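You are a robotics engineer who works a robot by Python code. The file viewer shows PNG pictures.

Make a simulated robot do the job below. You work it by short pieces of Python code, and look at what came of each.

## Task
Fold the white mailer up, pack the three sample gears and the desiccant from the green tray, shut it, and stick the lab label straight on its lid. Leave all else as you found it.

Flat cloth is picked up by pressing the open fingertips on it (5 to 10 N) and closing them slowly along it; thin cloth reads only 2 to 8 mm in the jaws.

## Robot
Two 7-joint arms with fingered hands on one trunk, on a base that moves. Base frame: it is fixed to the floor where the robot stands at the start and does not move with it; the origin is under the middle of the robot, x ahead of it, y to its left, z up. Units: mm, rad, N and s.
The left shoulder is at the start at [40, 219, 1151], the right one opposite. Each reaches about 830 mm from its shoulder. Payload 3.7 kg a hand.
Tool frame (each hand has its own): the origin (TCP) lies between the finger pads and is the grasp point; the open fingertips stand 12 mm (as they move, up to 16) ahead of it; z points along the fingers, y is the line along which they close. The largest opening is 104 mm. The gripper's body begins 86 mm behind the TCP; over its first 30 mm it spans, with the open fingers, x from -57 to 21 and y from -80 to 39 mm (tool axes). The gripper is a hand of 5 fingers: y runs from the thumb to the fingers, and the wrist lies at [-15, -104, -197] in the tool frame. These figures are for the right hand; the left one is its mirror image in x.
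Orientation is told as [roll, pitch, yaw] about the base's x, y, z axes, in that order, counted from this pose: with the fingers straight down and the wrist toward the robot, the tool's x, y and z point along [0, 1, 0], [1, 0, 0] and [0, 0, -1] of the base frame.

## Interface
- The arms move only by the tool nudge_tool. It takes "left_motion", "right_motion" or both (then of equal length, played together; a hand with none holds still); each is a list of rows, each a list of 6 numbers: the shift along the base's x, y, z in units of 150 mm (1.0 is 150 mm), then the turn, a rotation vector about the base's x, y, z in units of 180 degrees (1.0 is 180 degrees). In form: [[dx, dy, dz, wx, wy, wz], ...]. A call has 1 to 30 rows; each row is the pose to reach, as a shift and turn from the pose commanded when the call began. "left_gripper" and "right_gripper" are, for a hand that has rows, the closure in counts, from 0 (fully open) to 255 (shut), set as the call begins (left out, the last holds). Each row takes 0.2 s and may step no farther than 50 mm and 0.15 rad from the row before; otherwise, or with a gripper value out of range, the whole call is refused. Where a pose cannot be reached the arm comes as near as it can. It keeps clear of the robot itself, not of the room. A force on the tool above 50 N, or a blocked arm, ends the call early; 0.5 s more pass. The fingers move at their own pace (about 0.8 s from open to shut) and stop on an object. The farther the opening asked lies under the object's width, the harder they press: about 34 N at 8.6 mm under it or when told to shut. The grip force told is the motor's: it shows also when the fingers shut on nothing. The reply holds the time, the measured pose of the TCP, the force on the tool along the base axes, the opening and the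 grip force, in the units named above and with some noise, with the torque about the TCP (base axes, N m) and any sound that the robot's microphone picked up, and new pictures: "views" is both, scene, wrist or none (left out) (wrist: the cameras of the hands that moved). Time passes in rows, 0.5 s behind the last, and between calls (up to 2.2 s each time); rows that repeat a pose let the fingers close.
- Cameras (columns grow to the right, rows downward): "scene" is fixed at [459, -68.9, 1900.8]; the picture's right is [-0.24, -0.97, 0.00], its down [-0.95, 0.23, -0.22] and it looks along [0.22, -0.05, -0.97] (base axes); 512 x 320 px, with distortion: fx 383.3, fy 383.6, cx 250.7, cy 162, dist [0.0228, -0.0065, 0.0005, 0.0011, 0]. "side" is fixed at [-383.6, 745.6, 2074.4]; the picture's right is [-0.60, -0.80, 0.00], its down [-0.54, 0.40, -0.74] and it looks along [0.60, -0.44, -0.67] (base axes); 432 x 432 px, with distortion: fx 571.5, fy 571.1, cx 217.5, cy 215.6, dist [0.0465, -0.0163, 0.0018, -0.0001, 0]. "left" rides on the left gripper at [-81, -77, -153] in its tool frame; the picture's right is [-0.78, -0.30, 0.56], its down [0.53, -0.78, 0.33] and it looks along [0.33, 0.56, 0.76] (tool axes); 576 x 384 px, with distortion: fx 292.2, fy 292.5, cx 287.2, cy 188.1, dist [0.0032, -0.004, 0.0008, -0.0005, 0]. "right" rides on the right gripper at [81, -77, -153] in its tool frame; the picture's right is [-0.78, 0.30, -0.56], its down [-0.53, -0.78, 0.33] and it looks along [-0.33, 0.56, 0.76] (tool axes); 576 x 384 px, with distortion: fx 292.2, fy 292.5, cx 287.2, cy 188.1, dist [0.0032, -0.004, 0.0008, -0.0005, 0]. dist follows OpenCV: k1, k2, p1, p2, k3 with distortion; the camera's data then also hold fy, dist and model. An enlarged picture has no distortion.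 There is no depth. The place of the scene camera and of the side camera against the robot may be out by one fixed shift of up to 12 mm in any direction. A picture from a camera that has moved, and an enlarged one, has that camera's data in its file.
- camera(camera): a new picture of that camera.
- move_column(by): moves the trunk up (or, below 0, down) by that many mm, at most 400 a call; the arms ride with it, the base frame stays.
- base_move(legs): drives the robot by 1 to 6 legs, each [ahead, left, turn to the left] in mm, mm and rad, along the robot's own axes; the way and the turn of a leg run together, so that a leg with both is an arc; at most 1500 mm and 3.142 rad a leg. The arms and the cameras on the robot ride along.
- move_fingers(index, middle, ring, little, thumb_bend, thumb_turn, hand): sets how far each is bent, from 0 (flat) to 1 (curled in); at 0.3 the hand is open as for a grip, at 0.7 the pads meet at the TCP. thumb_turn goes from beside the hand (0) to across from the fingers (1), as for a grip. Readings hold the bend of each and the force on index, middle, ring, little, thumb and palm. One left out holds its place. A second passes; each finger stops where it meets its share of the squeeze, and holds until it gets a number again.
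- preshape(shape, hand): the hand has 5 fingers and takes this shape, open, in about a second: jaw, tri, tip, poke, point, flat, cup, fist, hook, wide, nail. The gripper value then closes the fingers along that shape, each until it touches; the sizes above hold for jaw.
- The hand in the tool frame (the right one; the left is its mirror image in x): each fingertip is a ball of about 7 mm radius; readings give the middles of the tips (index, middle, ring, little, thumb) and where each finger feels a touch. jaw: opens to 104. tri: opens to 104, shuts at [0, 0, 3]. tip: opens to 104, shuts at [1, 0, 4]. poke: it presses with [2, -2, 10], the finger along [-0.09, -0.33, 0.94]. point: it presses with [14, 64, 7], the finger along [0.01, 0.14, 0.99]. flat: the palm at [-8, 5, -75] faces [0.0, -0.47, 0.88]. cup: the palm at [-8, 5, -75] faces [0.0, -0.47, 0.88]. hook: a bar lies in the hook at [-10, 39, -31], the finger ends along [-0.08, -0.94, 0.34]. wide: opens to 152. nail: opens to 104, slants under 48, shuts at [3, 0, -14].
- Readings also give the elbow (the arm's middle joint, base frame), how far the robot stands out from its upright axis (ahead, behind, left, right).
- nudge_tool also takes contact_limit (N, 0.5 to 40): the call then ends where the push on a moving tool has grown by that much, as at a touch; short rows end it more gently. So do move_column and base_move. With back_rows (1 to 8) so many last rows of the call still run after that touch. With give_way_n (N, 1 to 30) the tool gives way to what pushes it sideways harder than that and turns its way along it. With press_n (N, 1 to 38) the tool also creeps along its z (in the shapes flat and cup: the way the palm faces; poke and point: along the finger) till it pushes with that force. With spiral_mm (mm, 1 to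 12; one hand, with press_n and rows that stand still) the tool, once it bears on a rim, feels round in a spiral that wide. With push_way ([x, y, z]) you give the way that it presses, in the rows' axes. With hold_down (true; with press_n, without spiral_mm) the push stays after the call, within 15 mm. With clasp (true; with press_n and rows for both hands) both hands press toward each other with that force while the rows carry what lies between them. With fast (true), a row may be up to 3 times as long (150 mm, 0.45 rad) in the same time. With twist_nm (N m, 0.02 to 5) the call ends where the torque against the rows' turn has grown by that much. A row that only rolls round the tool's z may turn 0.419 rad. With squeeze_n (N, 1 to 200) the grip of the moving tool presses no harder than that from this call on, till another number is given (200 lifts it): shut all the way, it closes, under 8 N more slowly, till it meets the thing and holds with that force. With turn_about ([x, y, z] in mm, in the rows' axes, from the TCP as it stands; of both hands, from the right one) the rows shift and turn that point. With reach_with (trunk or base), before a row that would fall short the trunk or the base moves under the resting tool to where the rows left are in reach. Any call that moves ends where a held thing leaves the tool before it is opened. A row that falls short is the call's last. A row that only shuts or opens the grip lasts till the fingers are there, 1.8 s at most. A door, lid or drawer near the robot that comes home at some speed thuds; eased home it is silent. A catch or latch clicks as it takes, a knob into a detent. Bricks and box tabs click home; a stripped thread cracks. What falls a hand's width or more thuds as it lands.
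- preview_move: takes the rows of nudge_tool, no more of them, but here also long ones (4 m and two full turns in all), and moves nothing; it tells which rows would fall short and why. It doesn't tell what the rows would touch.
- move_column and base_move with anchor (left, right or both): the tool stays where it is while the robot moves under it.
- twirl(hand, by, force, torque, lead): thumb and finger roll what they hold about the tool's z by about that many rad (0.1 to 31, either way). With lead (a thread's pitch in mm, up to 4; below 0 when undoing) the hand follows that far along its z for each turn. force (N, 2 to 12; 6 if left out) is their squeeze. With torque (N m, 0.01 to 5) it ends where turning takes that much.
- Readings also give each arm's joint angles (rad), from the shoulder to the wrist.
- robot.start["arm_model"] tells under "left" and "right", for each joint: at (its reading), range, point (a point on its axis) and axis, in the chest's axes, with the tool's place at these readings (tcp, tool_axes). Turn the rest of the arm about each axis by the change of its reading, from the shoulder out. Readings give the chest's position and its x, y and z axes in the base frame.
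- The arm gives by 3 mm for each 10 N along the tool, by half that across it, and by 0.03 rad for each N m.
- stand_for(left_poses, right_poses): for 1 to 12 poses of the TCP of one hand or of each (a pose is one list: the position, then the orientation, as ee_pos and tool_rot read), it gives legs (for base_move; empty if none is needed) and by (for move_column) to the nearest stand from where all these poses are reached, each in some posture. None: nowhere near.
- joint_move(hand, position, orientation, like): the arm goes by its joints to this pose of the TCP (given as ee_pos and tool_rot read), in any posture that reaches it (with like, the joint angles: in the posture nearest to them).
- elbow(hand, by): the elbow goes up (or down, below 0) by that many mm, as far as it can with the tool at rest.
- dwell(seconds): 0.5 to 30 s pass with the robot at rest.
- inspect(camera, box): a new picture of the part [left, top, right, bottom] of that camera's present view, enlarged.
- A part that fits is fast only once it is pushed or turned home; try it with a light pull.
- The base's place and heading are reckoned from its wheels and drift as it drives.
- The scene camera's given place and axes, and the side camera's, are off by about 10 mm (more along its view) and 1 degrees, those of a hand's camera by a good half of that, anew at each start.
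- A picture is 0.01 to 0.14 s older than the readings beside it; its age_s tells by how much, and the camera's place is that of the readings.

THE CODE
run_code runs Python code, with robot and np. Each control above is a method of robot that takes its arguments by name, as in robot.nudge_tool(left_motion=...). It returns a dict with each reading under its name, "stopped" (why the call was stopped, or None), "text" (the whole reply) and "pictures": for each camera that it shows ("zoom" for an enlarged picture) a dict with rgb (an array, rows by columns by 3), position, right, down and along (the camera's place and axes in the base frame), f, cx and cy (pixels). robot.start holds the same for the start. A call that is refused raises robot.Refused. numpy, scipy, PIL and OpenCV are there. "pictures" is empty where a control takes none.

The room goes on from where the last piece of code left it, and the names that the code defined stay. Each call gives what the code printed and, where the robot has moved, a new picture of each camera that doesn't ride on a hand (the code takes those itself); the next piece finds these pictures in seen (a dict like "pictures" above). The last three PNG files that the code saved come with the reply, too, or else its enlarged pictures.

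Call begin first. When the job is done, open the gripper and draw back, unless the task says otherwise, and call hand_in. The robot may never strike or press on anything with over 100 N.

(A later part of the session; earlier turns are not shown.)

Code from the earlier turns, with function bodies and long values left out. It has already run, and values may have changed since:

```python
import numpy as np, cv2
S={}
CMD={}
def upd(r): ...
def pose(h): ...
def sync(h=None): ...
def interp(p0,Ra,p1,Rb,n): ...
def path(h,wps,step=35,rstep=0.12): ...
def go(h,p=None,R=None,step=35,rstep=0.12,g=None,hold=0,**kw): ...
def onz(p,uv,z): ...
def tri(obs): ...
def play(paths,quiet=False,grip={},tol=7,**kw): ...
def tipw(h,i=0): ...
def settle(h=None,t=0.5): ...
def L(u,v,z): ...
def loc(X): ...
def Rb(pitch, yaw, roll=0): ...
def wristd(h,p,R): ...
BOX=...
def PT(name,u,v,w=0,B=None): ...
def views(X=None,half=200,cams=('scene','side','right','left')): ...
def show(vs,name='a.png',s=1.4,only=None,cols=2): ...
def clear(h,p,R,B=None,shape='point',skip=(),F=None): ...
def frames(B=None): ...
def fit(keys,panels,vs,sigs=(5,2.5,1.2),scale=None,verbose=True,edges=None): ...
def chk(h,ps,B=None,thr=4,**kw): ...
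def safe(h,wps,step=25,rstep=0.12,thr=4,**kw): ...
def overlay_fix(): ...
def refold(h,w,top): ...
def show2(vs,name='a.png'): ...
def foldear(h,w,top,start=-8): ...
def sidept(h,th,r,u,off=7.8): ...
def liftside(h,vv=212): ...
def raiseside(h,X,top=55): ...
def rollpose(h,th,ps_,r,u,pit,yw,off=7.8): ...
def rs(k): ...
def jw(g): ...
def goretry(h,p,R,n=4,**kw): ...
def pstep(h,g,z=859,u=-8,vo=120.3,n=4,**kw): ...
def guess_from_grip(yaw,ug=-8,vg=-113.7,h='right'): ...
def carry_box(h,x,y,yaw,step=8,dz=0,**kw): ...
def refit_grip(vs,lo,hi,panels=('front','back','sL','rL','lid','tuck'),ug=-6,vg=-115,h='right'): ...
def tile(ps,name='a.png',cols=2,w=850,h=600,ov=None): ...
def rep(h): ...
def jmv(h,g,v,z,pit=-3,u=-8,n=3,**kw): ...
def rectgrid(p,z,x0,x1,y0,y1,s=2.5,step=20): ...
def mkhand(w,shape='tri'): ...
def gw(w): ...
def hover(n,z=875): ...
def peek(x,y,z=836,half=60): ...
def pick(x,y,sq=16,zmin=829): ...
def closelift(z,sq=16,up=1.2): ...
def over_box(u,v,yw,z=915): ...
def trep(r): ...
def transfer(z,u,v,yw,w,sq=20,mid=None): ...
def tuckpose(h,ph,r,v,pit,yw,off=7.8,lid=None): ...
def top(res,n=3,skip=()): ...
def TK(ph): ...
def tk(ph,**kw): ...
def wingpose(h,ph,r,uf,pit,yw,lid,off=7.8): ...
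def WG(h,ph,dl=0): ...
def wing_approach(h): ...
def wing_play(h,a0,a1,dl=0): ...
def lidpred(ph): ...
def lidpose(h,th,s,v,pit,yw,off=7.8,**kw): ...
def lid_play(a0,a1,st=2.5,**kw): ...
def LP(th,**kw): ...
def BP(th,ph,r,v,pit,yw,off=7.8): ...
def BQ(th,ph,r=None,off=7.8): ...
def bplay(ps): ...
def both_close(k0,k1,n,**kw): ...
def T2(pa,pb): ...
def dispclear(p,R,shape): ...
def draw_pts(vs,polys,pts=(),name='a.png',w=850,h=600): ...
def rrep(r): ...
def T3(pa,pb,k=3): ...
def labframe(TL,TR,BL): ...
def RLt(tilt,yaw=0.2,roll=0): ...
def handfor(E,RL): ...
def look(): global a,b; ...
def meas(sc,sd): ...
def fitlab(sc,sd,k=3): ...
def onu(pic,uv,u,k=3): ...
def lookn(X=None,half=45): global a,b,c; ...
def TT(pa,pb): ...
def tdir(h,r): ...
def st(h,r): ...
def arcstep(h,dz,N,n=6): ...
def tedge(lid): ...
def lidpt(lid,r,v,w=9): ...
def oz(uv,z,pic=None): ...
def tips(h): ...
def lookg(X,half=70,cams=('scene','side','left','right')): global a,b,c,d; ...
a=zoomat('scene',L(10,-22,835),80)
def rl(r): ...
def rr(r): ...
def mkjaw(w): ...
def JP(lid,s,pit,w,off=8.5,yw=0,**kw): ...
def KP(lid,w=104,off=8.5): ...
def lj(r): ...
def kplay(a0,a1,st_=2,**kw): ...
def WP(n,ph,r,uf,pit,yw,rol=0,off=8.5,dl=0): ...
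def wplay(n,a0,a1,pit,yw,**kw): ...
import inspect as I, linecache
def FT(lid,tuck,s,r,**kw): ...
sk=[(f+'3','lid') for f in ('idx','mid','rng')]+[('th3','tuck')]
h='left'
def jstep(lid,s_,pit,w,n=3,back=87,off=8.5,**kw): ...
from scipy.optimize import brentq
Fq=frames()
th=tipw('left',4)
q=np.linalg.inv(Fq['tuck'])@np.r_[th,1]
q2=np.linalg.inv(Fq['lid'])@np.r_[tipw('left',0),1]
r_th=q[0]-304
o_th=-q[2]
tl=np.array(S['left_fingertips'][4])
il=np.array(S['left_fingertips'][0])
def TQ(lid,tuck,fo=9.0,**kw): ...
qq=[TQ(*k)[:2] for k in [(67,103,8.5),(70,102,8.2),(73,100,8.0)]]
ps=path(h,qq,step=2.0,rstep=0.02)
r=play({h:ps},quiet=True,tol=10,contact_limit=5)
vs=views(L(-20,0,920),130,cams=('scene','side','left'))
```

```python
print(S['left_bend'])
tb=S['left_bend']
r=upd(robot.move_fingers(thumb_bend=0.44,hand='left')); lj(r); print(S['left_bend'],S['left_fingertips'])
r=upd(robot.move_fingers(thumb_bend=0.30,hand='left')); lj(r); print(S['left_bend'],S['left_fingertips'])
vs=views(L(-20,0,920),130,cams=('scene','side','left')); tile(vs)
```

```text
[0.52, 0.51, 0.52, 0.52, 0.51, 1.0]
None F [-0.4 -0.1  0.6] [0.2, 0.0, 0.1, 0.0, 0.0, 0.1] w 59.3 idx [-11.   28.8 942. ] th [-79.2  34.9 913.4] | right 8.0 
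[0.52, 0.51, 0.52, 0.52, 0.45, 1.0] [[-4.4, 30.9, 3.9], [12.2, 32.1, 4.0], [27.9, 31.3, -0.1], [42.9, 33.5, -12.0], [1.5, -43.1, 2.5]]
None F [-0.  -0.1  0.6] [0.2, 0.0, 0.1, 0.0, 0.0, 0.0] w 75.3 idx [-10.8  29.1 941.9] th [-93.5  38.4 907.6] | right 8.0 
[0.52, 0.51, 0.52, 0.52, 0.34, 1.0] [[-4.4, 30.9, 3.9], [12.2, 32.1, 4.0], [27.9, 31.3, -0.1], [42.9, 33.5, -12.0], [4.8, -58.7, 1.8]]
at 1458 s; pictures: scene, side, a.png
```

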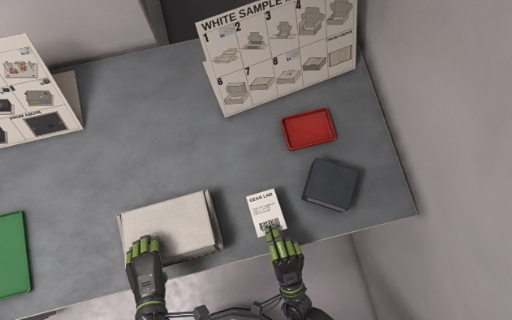

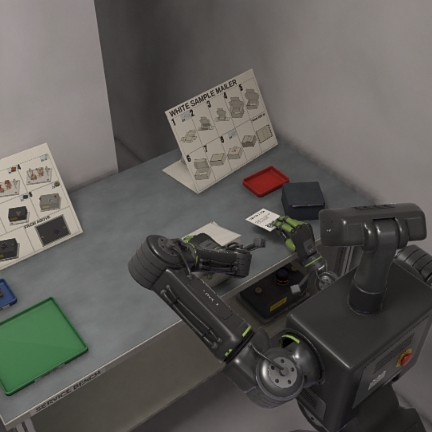

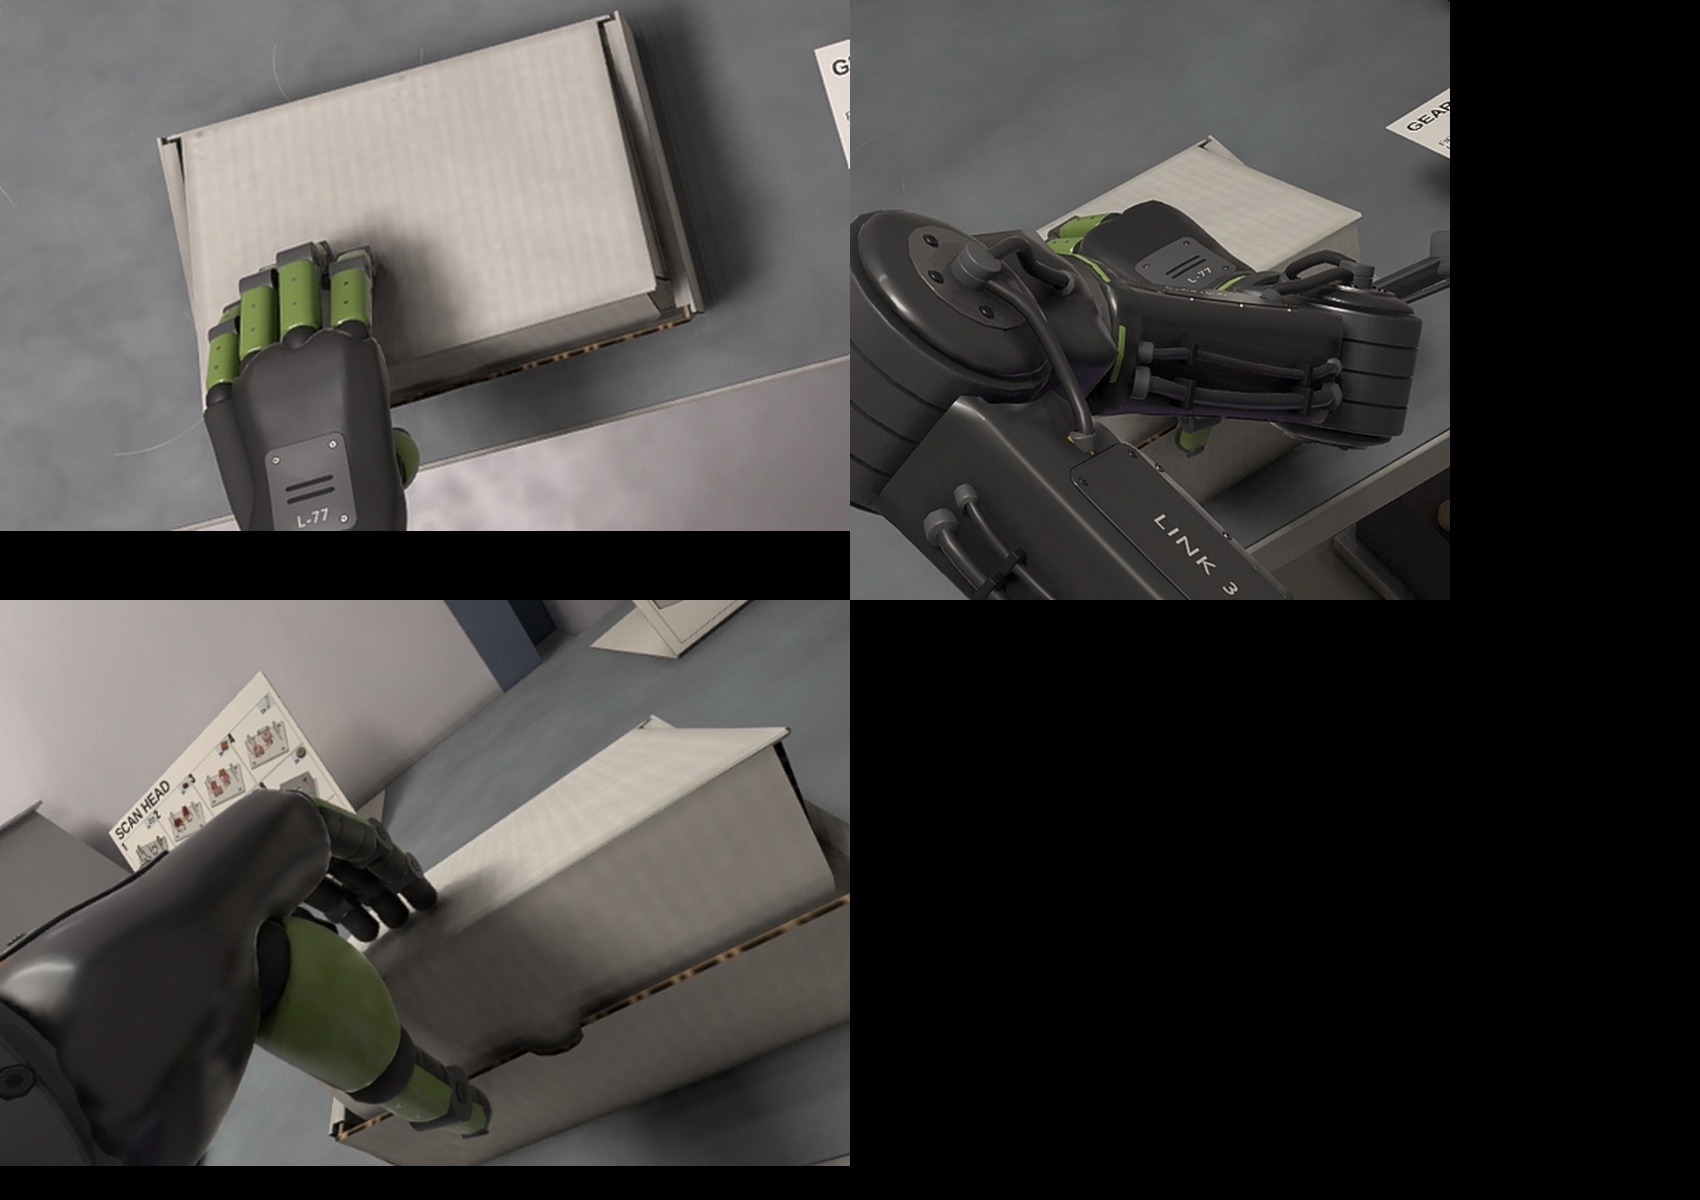

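```python
sync(h); p,R=CMD[h]; X=tipw('left',0)
il=np.array(S['left_fingertips'][0])
wps=[(L(-20,26,925)-Rb(-20,0)@il,Rb(-20,0)),(L(-30,23,912)-Rb(-15,0)@il,Rb(-15,0))]
r=play({h:path(h,wps,step=2.2,rstep=0.02)},quiet=True,contact_limit=6); lj(r)
if not r['stopped']:
    r=play({h:path(h,[(L(-36,23,897)-Rb(-15,0)@il,None)],step=1.2)},quiet=True,contact_limit=6); lj(r)
vs=views(L(-20,0,900),130,cams=('scene','side','left')); tile(vs)
```

```text
None F [ 0.8 -0.   0.7] [0.0, 1.3, 0.0, 0.1, 0.0, 0.0] w 75.3 idx [-30.1  20.9 915.1] th [-117.1   29.9  893.5] | right 7.6 
stopped in row 13 (left hand): the force on the tool changed by as much as was asked; the commanded pose now lies on the row's line, as far along as the tool got F [-0.1  0.2  0.4] [0.0, 1.7, 0.0, 0.0, 0.1, 0.1] w 75.3 idx [-33.6  21.8 905.1] th [-120.4   30.7  882.9] | right 7.6
at 1465 s; pictures: scene, side, a.png
```

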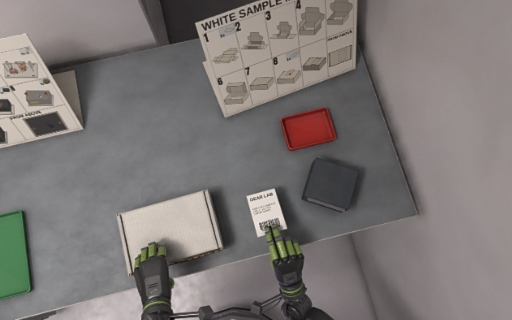

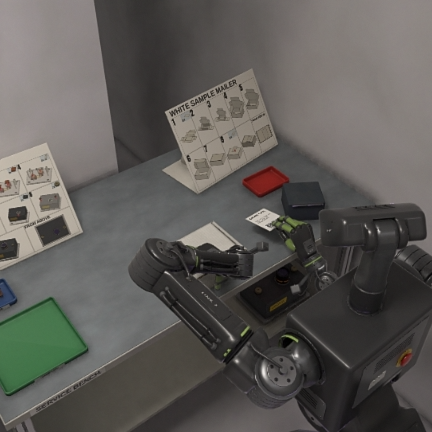

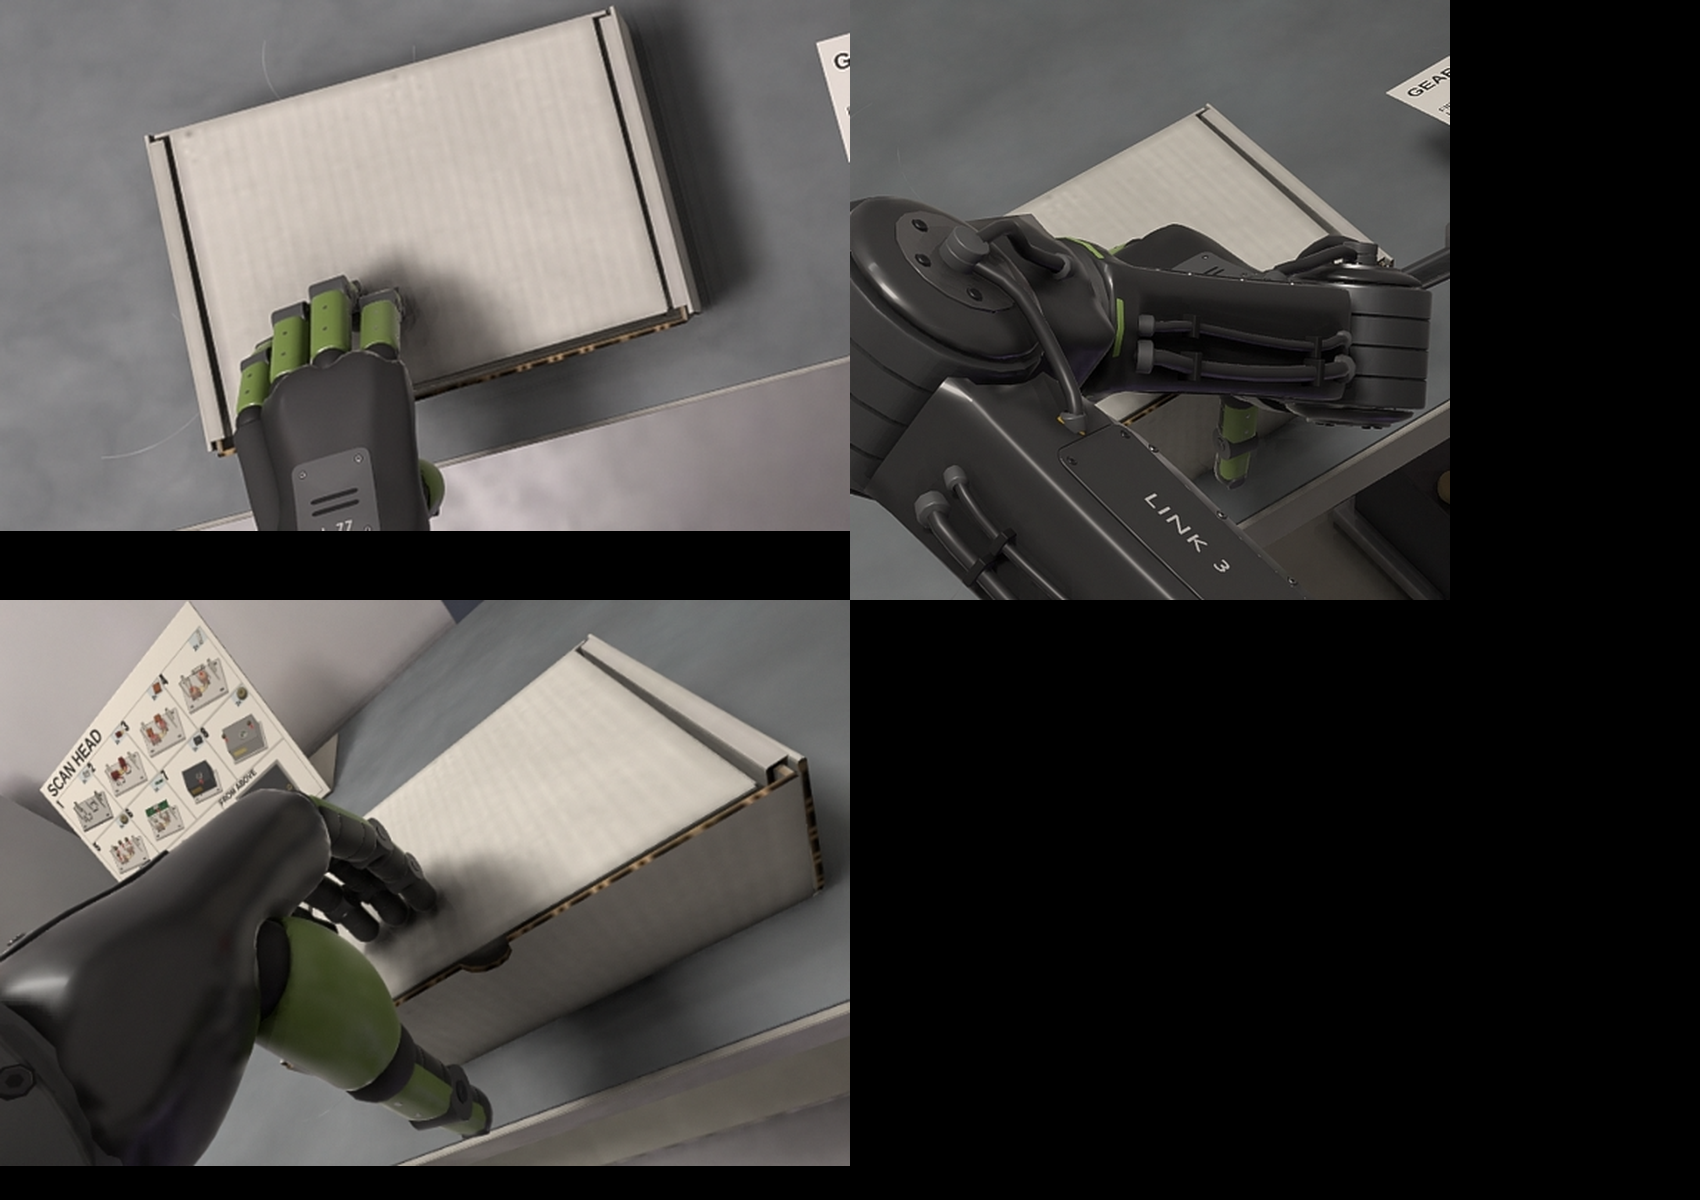

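```python
sync(h)
r=play({h:[CMD[h]]*8},quiet=True,press_n=8,push_way=[0,0,-1]); lj(r)
settle(h); p,R=CMD[h]
r=play({h:interp(p,R,p+[0,0,8],R,12)},quiet=True,tol=10); lj(r)
r=go(h,p+[0,0,45],None,step=8,quiet=True); lj(r)
r=play({h:path(h,[(L(-60,150,1000),Rb(-10,-25)),(L(-60,235,985),Rb(0,-45))],step=25)},quiet=True); lj(r)
BOX.update(lid=93,tuck=88,back=88,wL=90,wR=90)
look()
```

```text
None F [-0.2  0.6  6.7] [1.2, 6.5, 0.0, 0.1, 0.0, 0.0] w 75.4 idx [-33.6  21.5 904.1] th [-120.4   30.2  881.7] | right 7.5 
None F [0.4 0.3 0.2] [0.1, 0.1, 0.1, 0.1, 0.0, 0.0] w 75.4 idx [-32.6  24.1 908.1] th [-119.7   32.8  886.7] | right 8.1 
None F [-0.2  0.2 -0.7] [0.0, 0.1, 0.1, 0.0, 0.1, 0.1] w 75.4 idx [-33.5  21.9 944.7] th [-120.6   30.7  923.3] | right 8.1 
None F [-0.4 -1.1 -0.2] [0.1, 0.1, 0.1, 0.1, 0.0, 0.0] w 75.4 idx [-41.3 212.8 976.3] th [-97.9 282.8 979.3] | right 7.9
at 1474 s; pictures: scene, side, a.png, b.png
```

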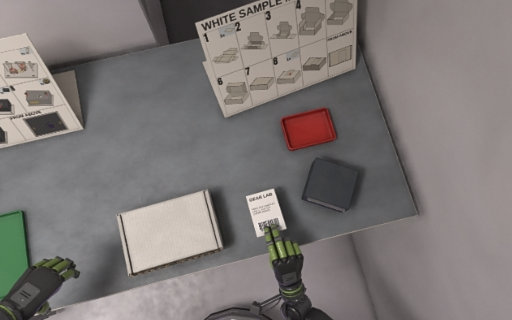

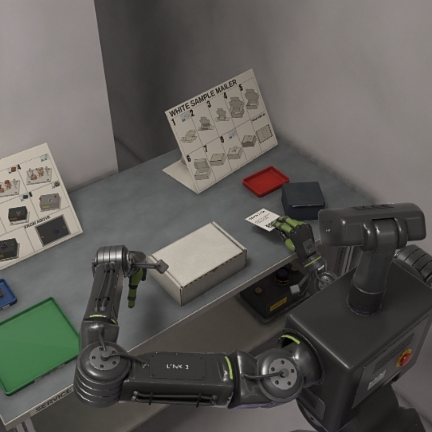

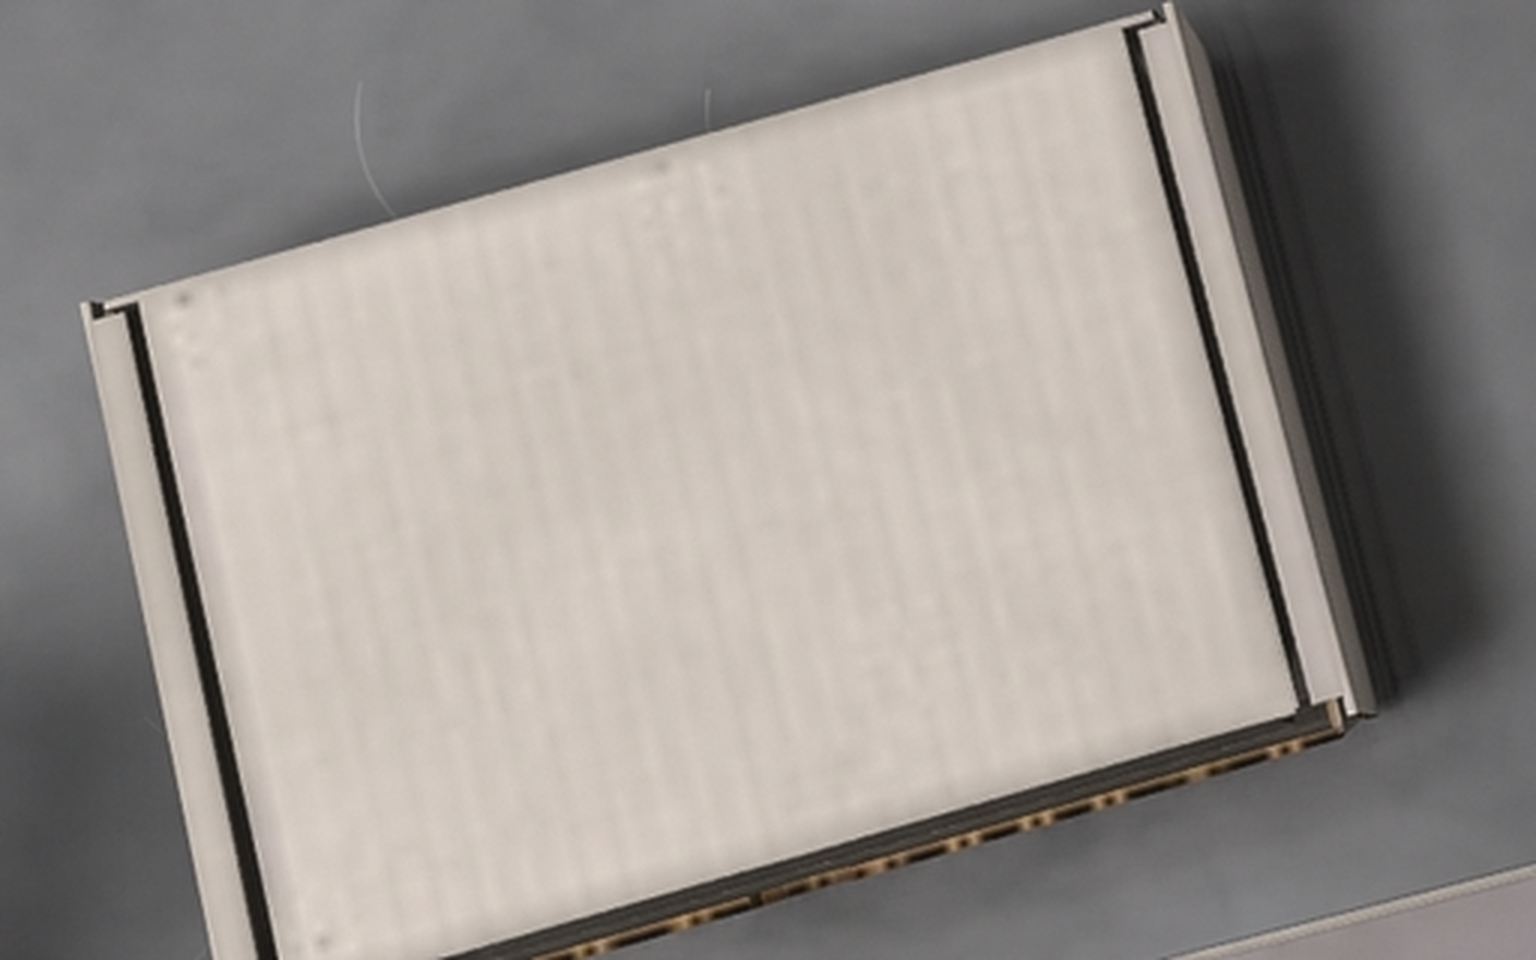

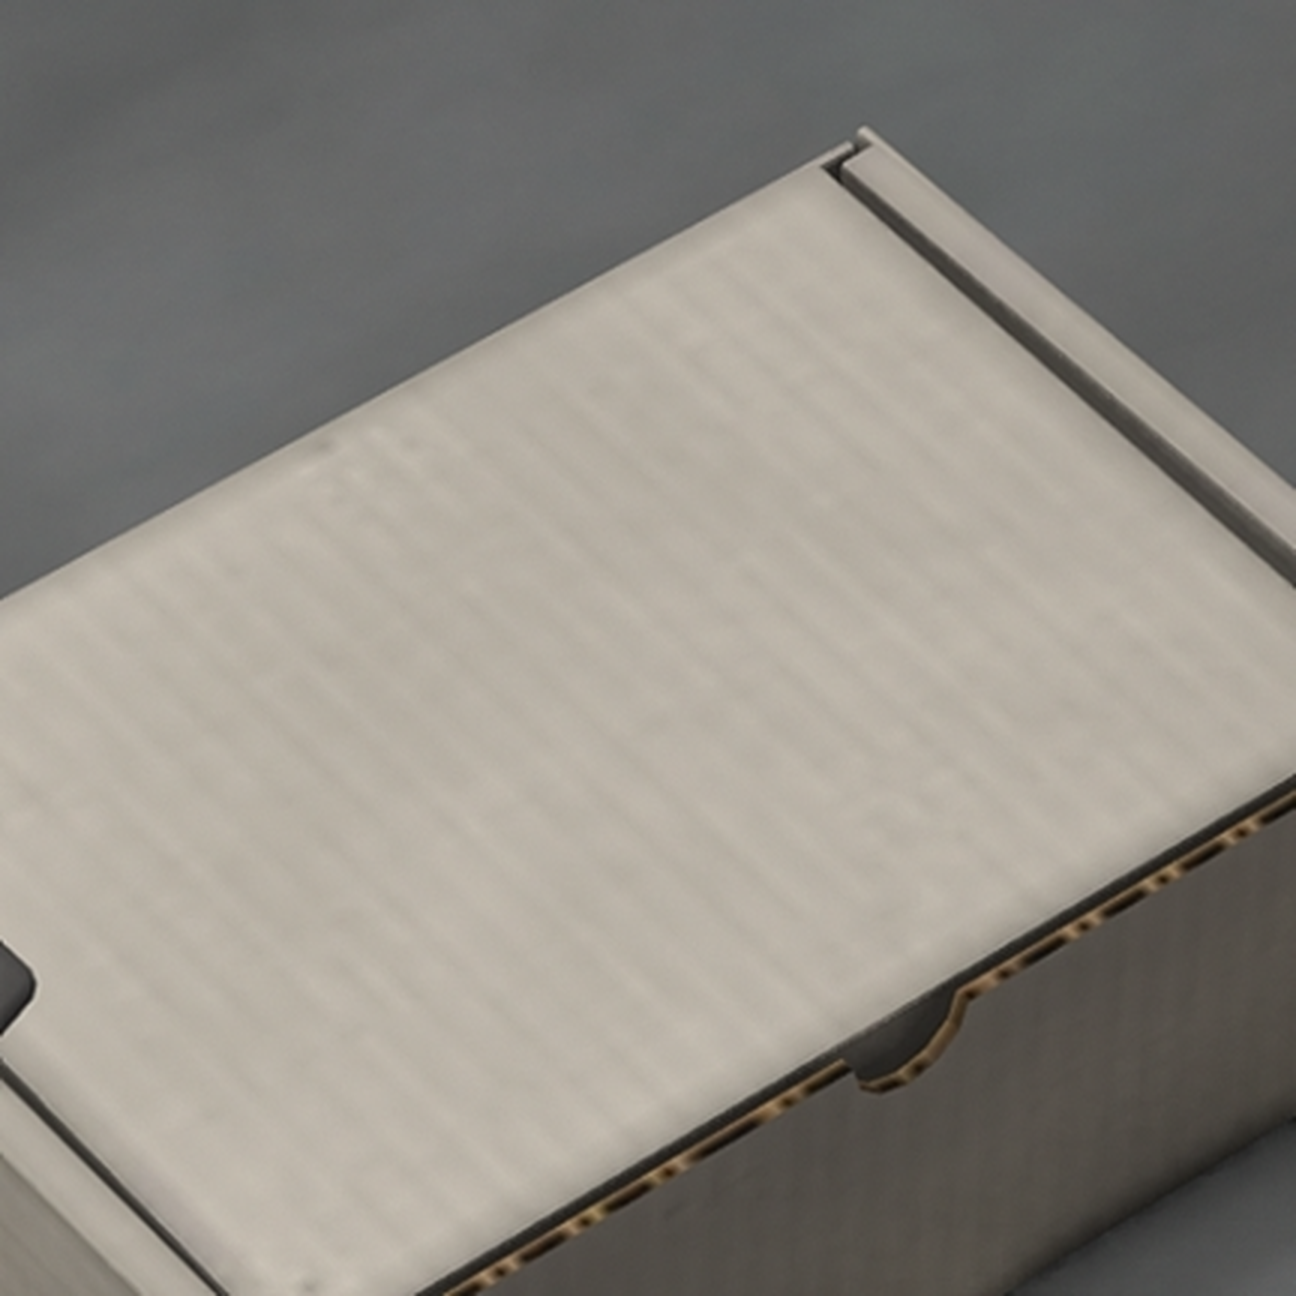

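```python
vs=views(L(0,0,880),140,cams=('scene','side')); 
for nm,pt in (('lid back R',(1126,27)),('lid back L',(138,302)),('lid front R',(1298,711))):
    print(nm,loc(onz(a,np.array(pt)/3,898)).round(1) if True else None)
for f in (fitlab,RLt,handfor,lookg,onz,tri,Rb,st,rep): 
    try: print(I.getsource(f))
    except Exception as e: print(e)
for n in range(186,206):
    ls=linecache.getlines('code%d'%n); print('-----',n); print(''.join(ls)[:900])
```

```text
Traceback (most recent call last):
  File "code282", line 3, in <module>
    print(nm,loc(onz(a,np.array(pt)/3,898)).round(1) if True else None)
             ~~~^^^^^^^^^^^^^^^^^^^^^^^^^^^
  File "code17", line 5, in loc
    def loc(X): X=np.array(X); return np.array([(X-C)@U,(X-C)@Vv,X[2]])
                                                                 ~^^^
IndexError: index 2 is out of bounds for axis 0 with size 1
at 1474 s; pictures: 1938_zoom.png, 1939_zoom.png
```

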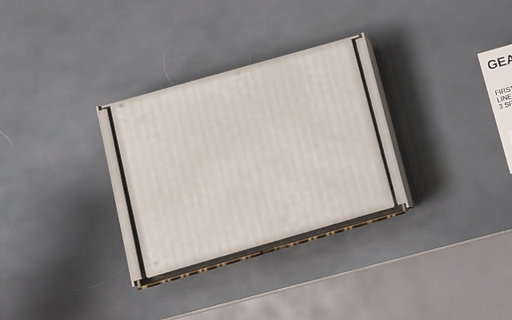

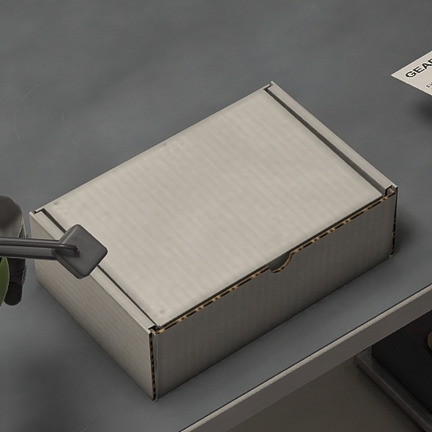

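```python
for nm,pt in (('lid back R',(1126,27)),('lid back L',(138,302)),('lid front R',(1298,711)),('back wall top R',(1152,10)),('side wall R back',(1165,3))):
    print(nm,loc(onz(a,np.array(pt)/3,898)[0]).round(1))
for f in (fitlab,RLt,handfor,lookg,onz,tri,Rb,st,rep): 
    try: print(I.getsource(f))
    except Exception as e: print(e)
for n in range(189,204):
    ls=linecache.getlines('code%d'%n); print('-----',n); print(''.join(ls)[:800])
```

```text
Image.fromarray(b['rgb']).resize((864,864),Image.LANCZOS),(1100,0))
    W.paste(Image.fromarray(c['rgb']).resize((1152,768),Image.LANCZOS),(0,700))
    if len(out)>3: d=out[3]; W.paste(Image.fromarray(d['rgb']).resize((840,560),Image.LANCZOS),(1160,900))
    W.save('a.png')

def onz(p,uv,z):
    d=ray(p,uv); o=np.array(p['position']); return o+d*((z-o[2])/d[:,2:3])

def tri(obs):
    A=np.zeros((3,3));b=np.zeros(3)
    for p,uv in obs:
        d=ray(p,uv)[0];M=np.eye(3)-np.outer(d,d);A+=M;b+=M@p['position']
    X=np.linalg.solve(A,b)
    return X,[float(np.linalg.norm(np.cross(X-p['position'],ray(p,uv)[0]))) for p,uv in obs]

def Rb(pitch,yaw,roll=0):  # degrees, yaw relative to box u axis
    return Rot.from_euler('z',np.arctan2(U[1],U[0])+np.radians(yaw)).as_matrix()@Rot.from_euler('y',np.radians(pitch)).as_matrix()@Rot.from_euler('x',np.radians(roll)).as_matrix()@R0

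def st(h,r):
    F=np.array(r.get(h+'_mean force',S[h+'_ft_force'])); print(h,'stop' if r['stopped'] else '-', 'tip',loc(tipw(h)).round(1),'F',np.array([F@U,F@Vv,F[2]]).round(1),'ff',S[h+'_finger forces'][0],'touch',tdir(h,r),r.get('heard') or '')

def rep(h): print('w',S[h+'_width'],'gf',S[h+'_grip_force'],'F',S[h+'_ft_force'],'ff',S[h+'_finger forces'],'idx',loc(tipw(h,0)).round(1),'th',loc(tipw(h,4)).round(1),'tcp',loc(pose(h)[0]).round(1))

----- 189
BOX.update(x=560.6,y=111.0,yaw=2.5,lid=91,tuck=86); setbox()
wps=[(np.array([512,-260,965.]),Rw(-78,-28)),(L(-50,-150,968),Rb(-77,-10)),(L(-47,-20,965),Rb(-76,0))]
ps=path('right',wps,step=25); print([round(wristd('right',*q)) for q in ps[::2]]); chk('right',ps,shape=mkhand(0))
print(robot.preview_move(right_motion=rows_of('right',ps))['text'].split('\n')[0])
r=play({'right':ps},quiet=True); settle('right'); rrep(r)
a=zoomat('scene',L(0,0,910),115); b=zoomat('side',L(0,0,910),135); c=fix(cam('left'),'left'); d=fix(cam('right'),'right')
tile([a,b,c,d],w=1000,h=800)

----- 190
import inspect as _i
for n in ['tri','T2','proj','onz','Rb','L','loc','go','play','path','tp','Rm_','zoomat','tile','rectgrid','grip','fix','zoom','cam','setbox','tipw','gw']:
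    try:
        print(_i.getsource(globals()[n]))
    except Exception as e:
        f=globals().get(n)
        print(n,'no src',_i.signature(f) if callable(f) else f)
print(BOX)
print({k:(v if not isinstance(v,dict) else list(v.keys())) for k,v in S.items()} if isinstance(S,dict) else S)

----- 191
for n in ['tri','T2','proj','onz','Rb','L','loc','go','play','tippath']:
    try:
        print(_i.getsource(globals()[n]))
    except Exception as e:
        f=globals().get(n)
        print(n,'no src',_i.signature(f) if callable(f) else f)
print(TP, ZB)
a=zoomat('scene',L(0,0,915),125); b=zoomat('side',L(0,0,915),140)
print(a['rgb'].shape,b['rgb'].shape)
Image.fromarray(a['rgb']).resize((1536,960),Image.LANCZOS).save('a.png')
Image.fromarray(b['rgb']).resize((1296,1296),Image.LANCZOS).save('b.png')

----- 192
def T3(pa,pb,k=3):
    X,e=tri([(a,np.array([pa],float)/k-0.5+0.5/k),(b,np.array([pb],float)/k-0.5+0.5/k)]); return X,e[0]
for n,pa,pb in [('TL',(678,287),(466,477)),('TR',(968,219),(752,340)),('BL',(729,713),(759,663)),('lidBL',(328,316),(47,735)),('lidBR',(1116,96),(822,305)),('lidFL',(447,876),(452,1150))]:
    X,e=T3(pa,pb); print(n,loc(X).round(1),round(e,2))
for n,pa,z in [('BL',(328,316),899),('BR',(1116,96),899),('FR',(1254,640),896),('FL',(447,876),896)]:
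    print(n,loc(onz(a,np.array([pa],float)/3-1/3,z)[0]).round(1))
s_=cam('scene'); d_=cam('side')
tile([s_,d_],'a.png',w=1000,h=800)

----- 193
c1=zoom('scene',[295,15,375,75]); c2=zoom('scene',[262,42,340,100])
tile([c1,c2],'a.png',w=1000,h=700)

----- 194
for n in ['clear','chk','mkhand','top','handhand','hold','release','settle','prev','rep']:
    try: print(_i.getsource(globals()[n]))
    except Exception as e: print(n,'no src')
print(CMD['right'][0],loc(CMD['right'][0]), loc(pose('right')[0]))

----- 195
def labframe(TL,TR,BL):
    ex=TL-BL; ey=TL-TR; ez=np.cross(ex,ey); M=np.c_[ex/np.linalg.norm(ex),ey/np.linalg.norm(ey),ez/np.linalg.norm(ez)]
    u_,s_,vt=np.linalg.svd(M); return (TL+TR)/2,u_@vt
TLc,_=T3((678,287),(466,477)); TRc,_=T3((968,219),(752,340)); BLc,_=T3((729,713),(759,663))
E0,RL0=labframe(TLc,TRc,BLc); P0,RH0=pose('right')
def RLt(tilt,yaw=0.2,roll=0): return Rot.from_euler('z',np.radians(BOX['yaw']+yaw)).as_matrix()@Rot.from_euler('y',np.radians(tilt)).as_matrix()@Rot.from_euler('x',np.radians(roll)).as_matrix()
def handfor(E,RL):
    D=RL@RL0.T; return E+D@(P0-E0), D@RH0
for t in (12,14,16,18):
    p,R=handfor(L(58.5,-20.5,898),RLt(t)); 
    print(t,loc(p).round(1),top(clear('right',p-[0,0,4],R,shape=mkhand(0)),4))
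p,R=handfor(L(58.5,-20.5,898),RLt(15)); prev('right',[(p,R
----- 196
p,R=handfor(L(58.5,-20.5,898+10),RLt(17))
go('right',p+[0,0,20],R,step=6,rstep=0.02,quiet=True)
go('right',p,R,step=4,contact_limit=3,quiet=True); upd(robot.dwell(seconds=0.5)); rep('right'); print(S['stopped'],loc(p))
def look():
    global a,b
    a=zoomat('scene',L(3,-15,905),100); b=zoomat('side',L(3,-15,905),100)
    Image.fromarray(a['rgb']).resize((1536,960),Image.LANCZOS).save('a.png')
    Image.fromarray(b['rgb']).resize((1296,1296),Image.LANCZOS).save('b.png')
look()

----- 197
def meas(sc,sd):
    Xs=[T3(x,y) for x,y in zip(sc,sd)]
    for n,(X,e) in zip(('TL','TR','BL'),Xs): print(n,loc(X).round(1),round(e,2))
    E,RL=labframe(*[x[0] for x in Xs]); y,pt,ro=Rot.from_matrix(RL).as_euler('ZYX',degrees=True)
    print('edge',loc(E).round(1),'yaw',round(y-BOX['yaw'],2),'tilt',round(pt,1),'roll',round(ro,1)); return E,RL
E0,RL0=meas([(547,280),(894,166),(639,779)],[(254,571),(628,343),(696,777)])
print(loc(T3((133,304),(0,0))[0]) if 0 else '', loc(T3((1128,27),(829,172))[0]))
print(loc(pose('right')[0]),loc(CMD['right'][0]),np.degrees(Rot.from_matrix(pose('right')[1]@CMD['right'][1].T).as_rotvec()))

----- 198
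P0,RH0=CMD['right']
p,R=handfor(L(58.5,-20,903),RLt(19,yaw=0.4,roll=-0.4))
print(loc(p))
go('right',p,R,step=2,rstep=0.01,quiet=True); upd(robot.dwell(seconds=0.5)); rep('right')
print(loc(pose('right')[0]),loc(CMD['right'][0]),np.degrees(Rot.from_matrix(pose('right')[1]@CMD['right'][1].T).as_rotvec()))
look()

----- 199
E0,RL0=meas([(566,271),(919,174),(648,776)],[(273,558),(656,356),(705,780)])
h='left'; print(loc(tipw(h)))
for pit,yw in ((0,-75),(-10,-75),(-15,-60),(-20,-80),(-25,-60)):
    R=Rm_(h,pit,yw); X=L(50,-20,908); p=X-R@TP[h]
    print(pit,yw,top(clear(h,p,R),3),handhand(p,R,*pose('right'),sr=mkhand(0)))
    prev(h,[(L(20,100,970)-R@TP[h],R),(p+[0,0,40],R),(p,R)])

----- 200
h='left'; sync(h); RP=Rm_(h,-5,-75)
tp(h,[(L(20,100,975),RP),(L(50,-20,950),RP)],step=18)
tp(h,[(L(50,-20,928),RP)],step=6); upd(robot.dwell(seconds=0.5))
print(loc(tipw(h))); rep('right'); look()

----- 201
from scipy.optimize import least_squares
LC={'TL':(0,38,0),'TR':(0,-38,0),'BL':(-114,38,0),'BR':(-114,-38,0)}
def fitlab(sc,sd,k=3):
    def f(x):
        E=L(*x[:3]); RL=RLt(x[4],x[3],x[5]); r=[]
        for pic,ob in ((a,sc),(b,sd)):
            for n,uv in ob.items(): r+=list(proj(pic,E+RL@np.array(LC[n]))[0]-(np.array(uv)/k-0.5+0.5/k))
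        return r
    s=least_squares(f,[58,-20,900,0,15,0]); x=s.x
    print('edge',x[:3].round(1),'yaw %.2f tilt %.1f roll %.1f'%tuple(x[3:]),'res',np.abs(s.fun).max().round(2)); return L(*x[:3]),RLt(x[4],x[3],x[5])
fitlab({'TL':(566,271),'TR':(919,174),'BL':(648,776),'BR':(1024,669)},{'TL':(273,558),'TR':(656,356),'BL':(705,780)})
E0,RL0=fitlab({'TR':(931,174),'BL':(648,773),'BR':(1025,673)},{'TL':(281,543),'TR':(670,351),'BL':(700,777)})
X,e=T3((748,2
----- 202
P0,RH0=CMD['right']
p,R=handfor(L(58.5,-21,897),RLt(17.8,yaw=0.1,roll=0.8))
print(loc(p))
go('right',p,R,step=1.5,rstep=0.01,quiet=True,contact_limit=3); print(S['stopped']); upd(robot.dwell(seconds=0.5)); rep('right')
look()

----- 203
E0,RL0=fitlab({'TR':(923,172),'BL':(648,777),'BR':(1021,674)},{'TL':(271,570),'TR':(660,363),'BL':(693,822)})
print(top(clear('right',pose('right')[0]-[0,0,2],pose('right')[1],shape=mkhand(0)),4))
at 1474 s; pictures: none, as the robot has not moved
```

```python
BOX.update(lid=91.5,tuck=88,back=89.5)
for nm,pt in (('lid back R',(1126,27)),('lid back L',(138,302)),('lid front R',(1298,711)),('back wall top R',(1152,10)),('side wall R back',(1165,3))):
    print(nm,loc(onz(a,np.array(pt)/3,898)[0]).round(1))
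h='right'; print(loc(CMD[h][0]),loc(pose(h)[0]))
ps=path(h,[(L(-60,-240,965),Rb(-86,0)),(L(-45,-20,965),Rb(-85,0)),(L(-42,-20,950),Rb(-84,0))],step=10,rstep=0.03); print([int(wristd(h,*x)) for x in ps][::4]); chk(h,ps,shape=mkhand(0))
r=play({h:ps},quiet=True); upd(robot.dwell(seconds=0.5)); rr(r); rep(h)
look()
```

```text
lid back R [  79.1 -108.9  898. ]
lid back L [ 79.2 108.2 898. ]
lid front R [ -70.7 -107.9  898. ]
back wall top R [  81.2 -115.2  898. ]
side wall R back [  81.9 -118.3  898. ]
[ -60. -245.  915.] [ -60.53 -244.82  914.3 ]
[396, 371, 364, 366, 372, 382, 395, 411]
 path check right clear
None 0.3 9.6 [4.8, 3.5, 0.0, 0.0, 8.3, 0.0] [[8.9, 0.0, 2.4], [-9.2, 0.5, 3.2], None, None, [1.1, -0.7, 2.8]] [[8.9, 5.5, 4.3], [-8.5, 5.3, 4.3], [1.3, -3.3, 2.2]] [0.7, 0.7, 1.0, 1.0, 0.71, 1.0]
w 0.3 gf 9.6 F [0.1, 0.1, -0.1] ff [4.8, 3.5, 0.0, 0.0, 8.3, 0.0] idx [-38.5 -12.5 954.4] th [-41.5 -20.1 945.8] tcp [-43.4 -21.4 949.3]
at 1481 s; pictures: scene, side, a.png, b.png
```

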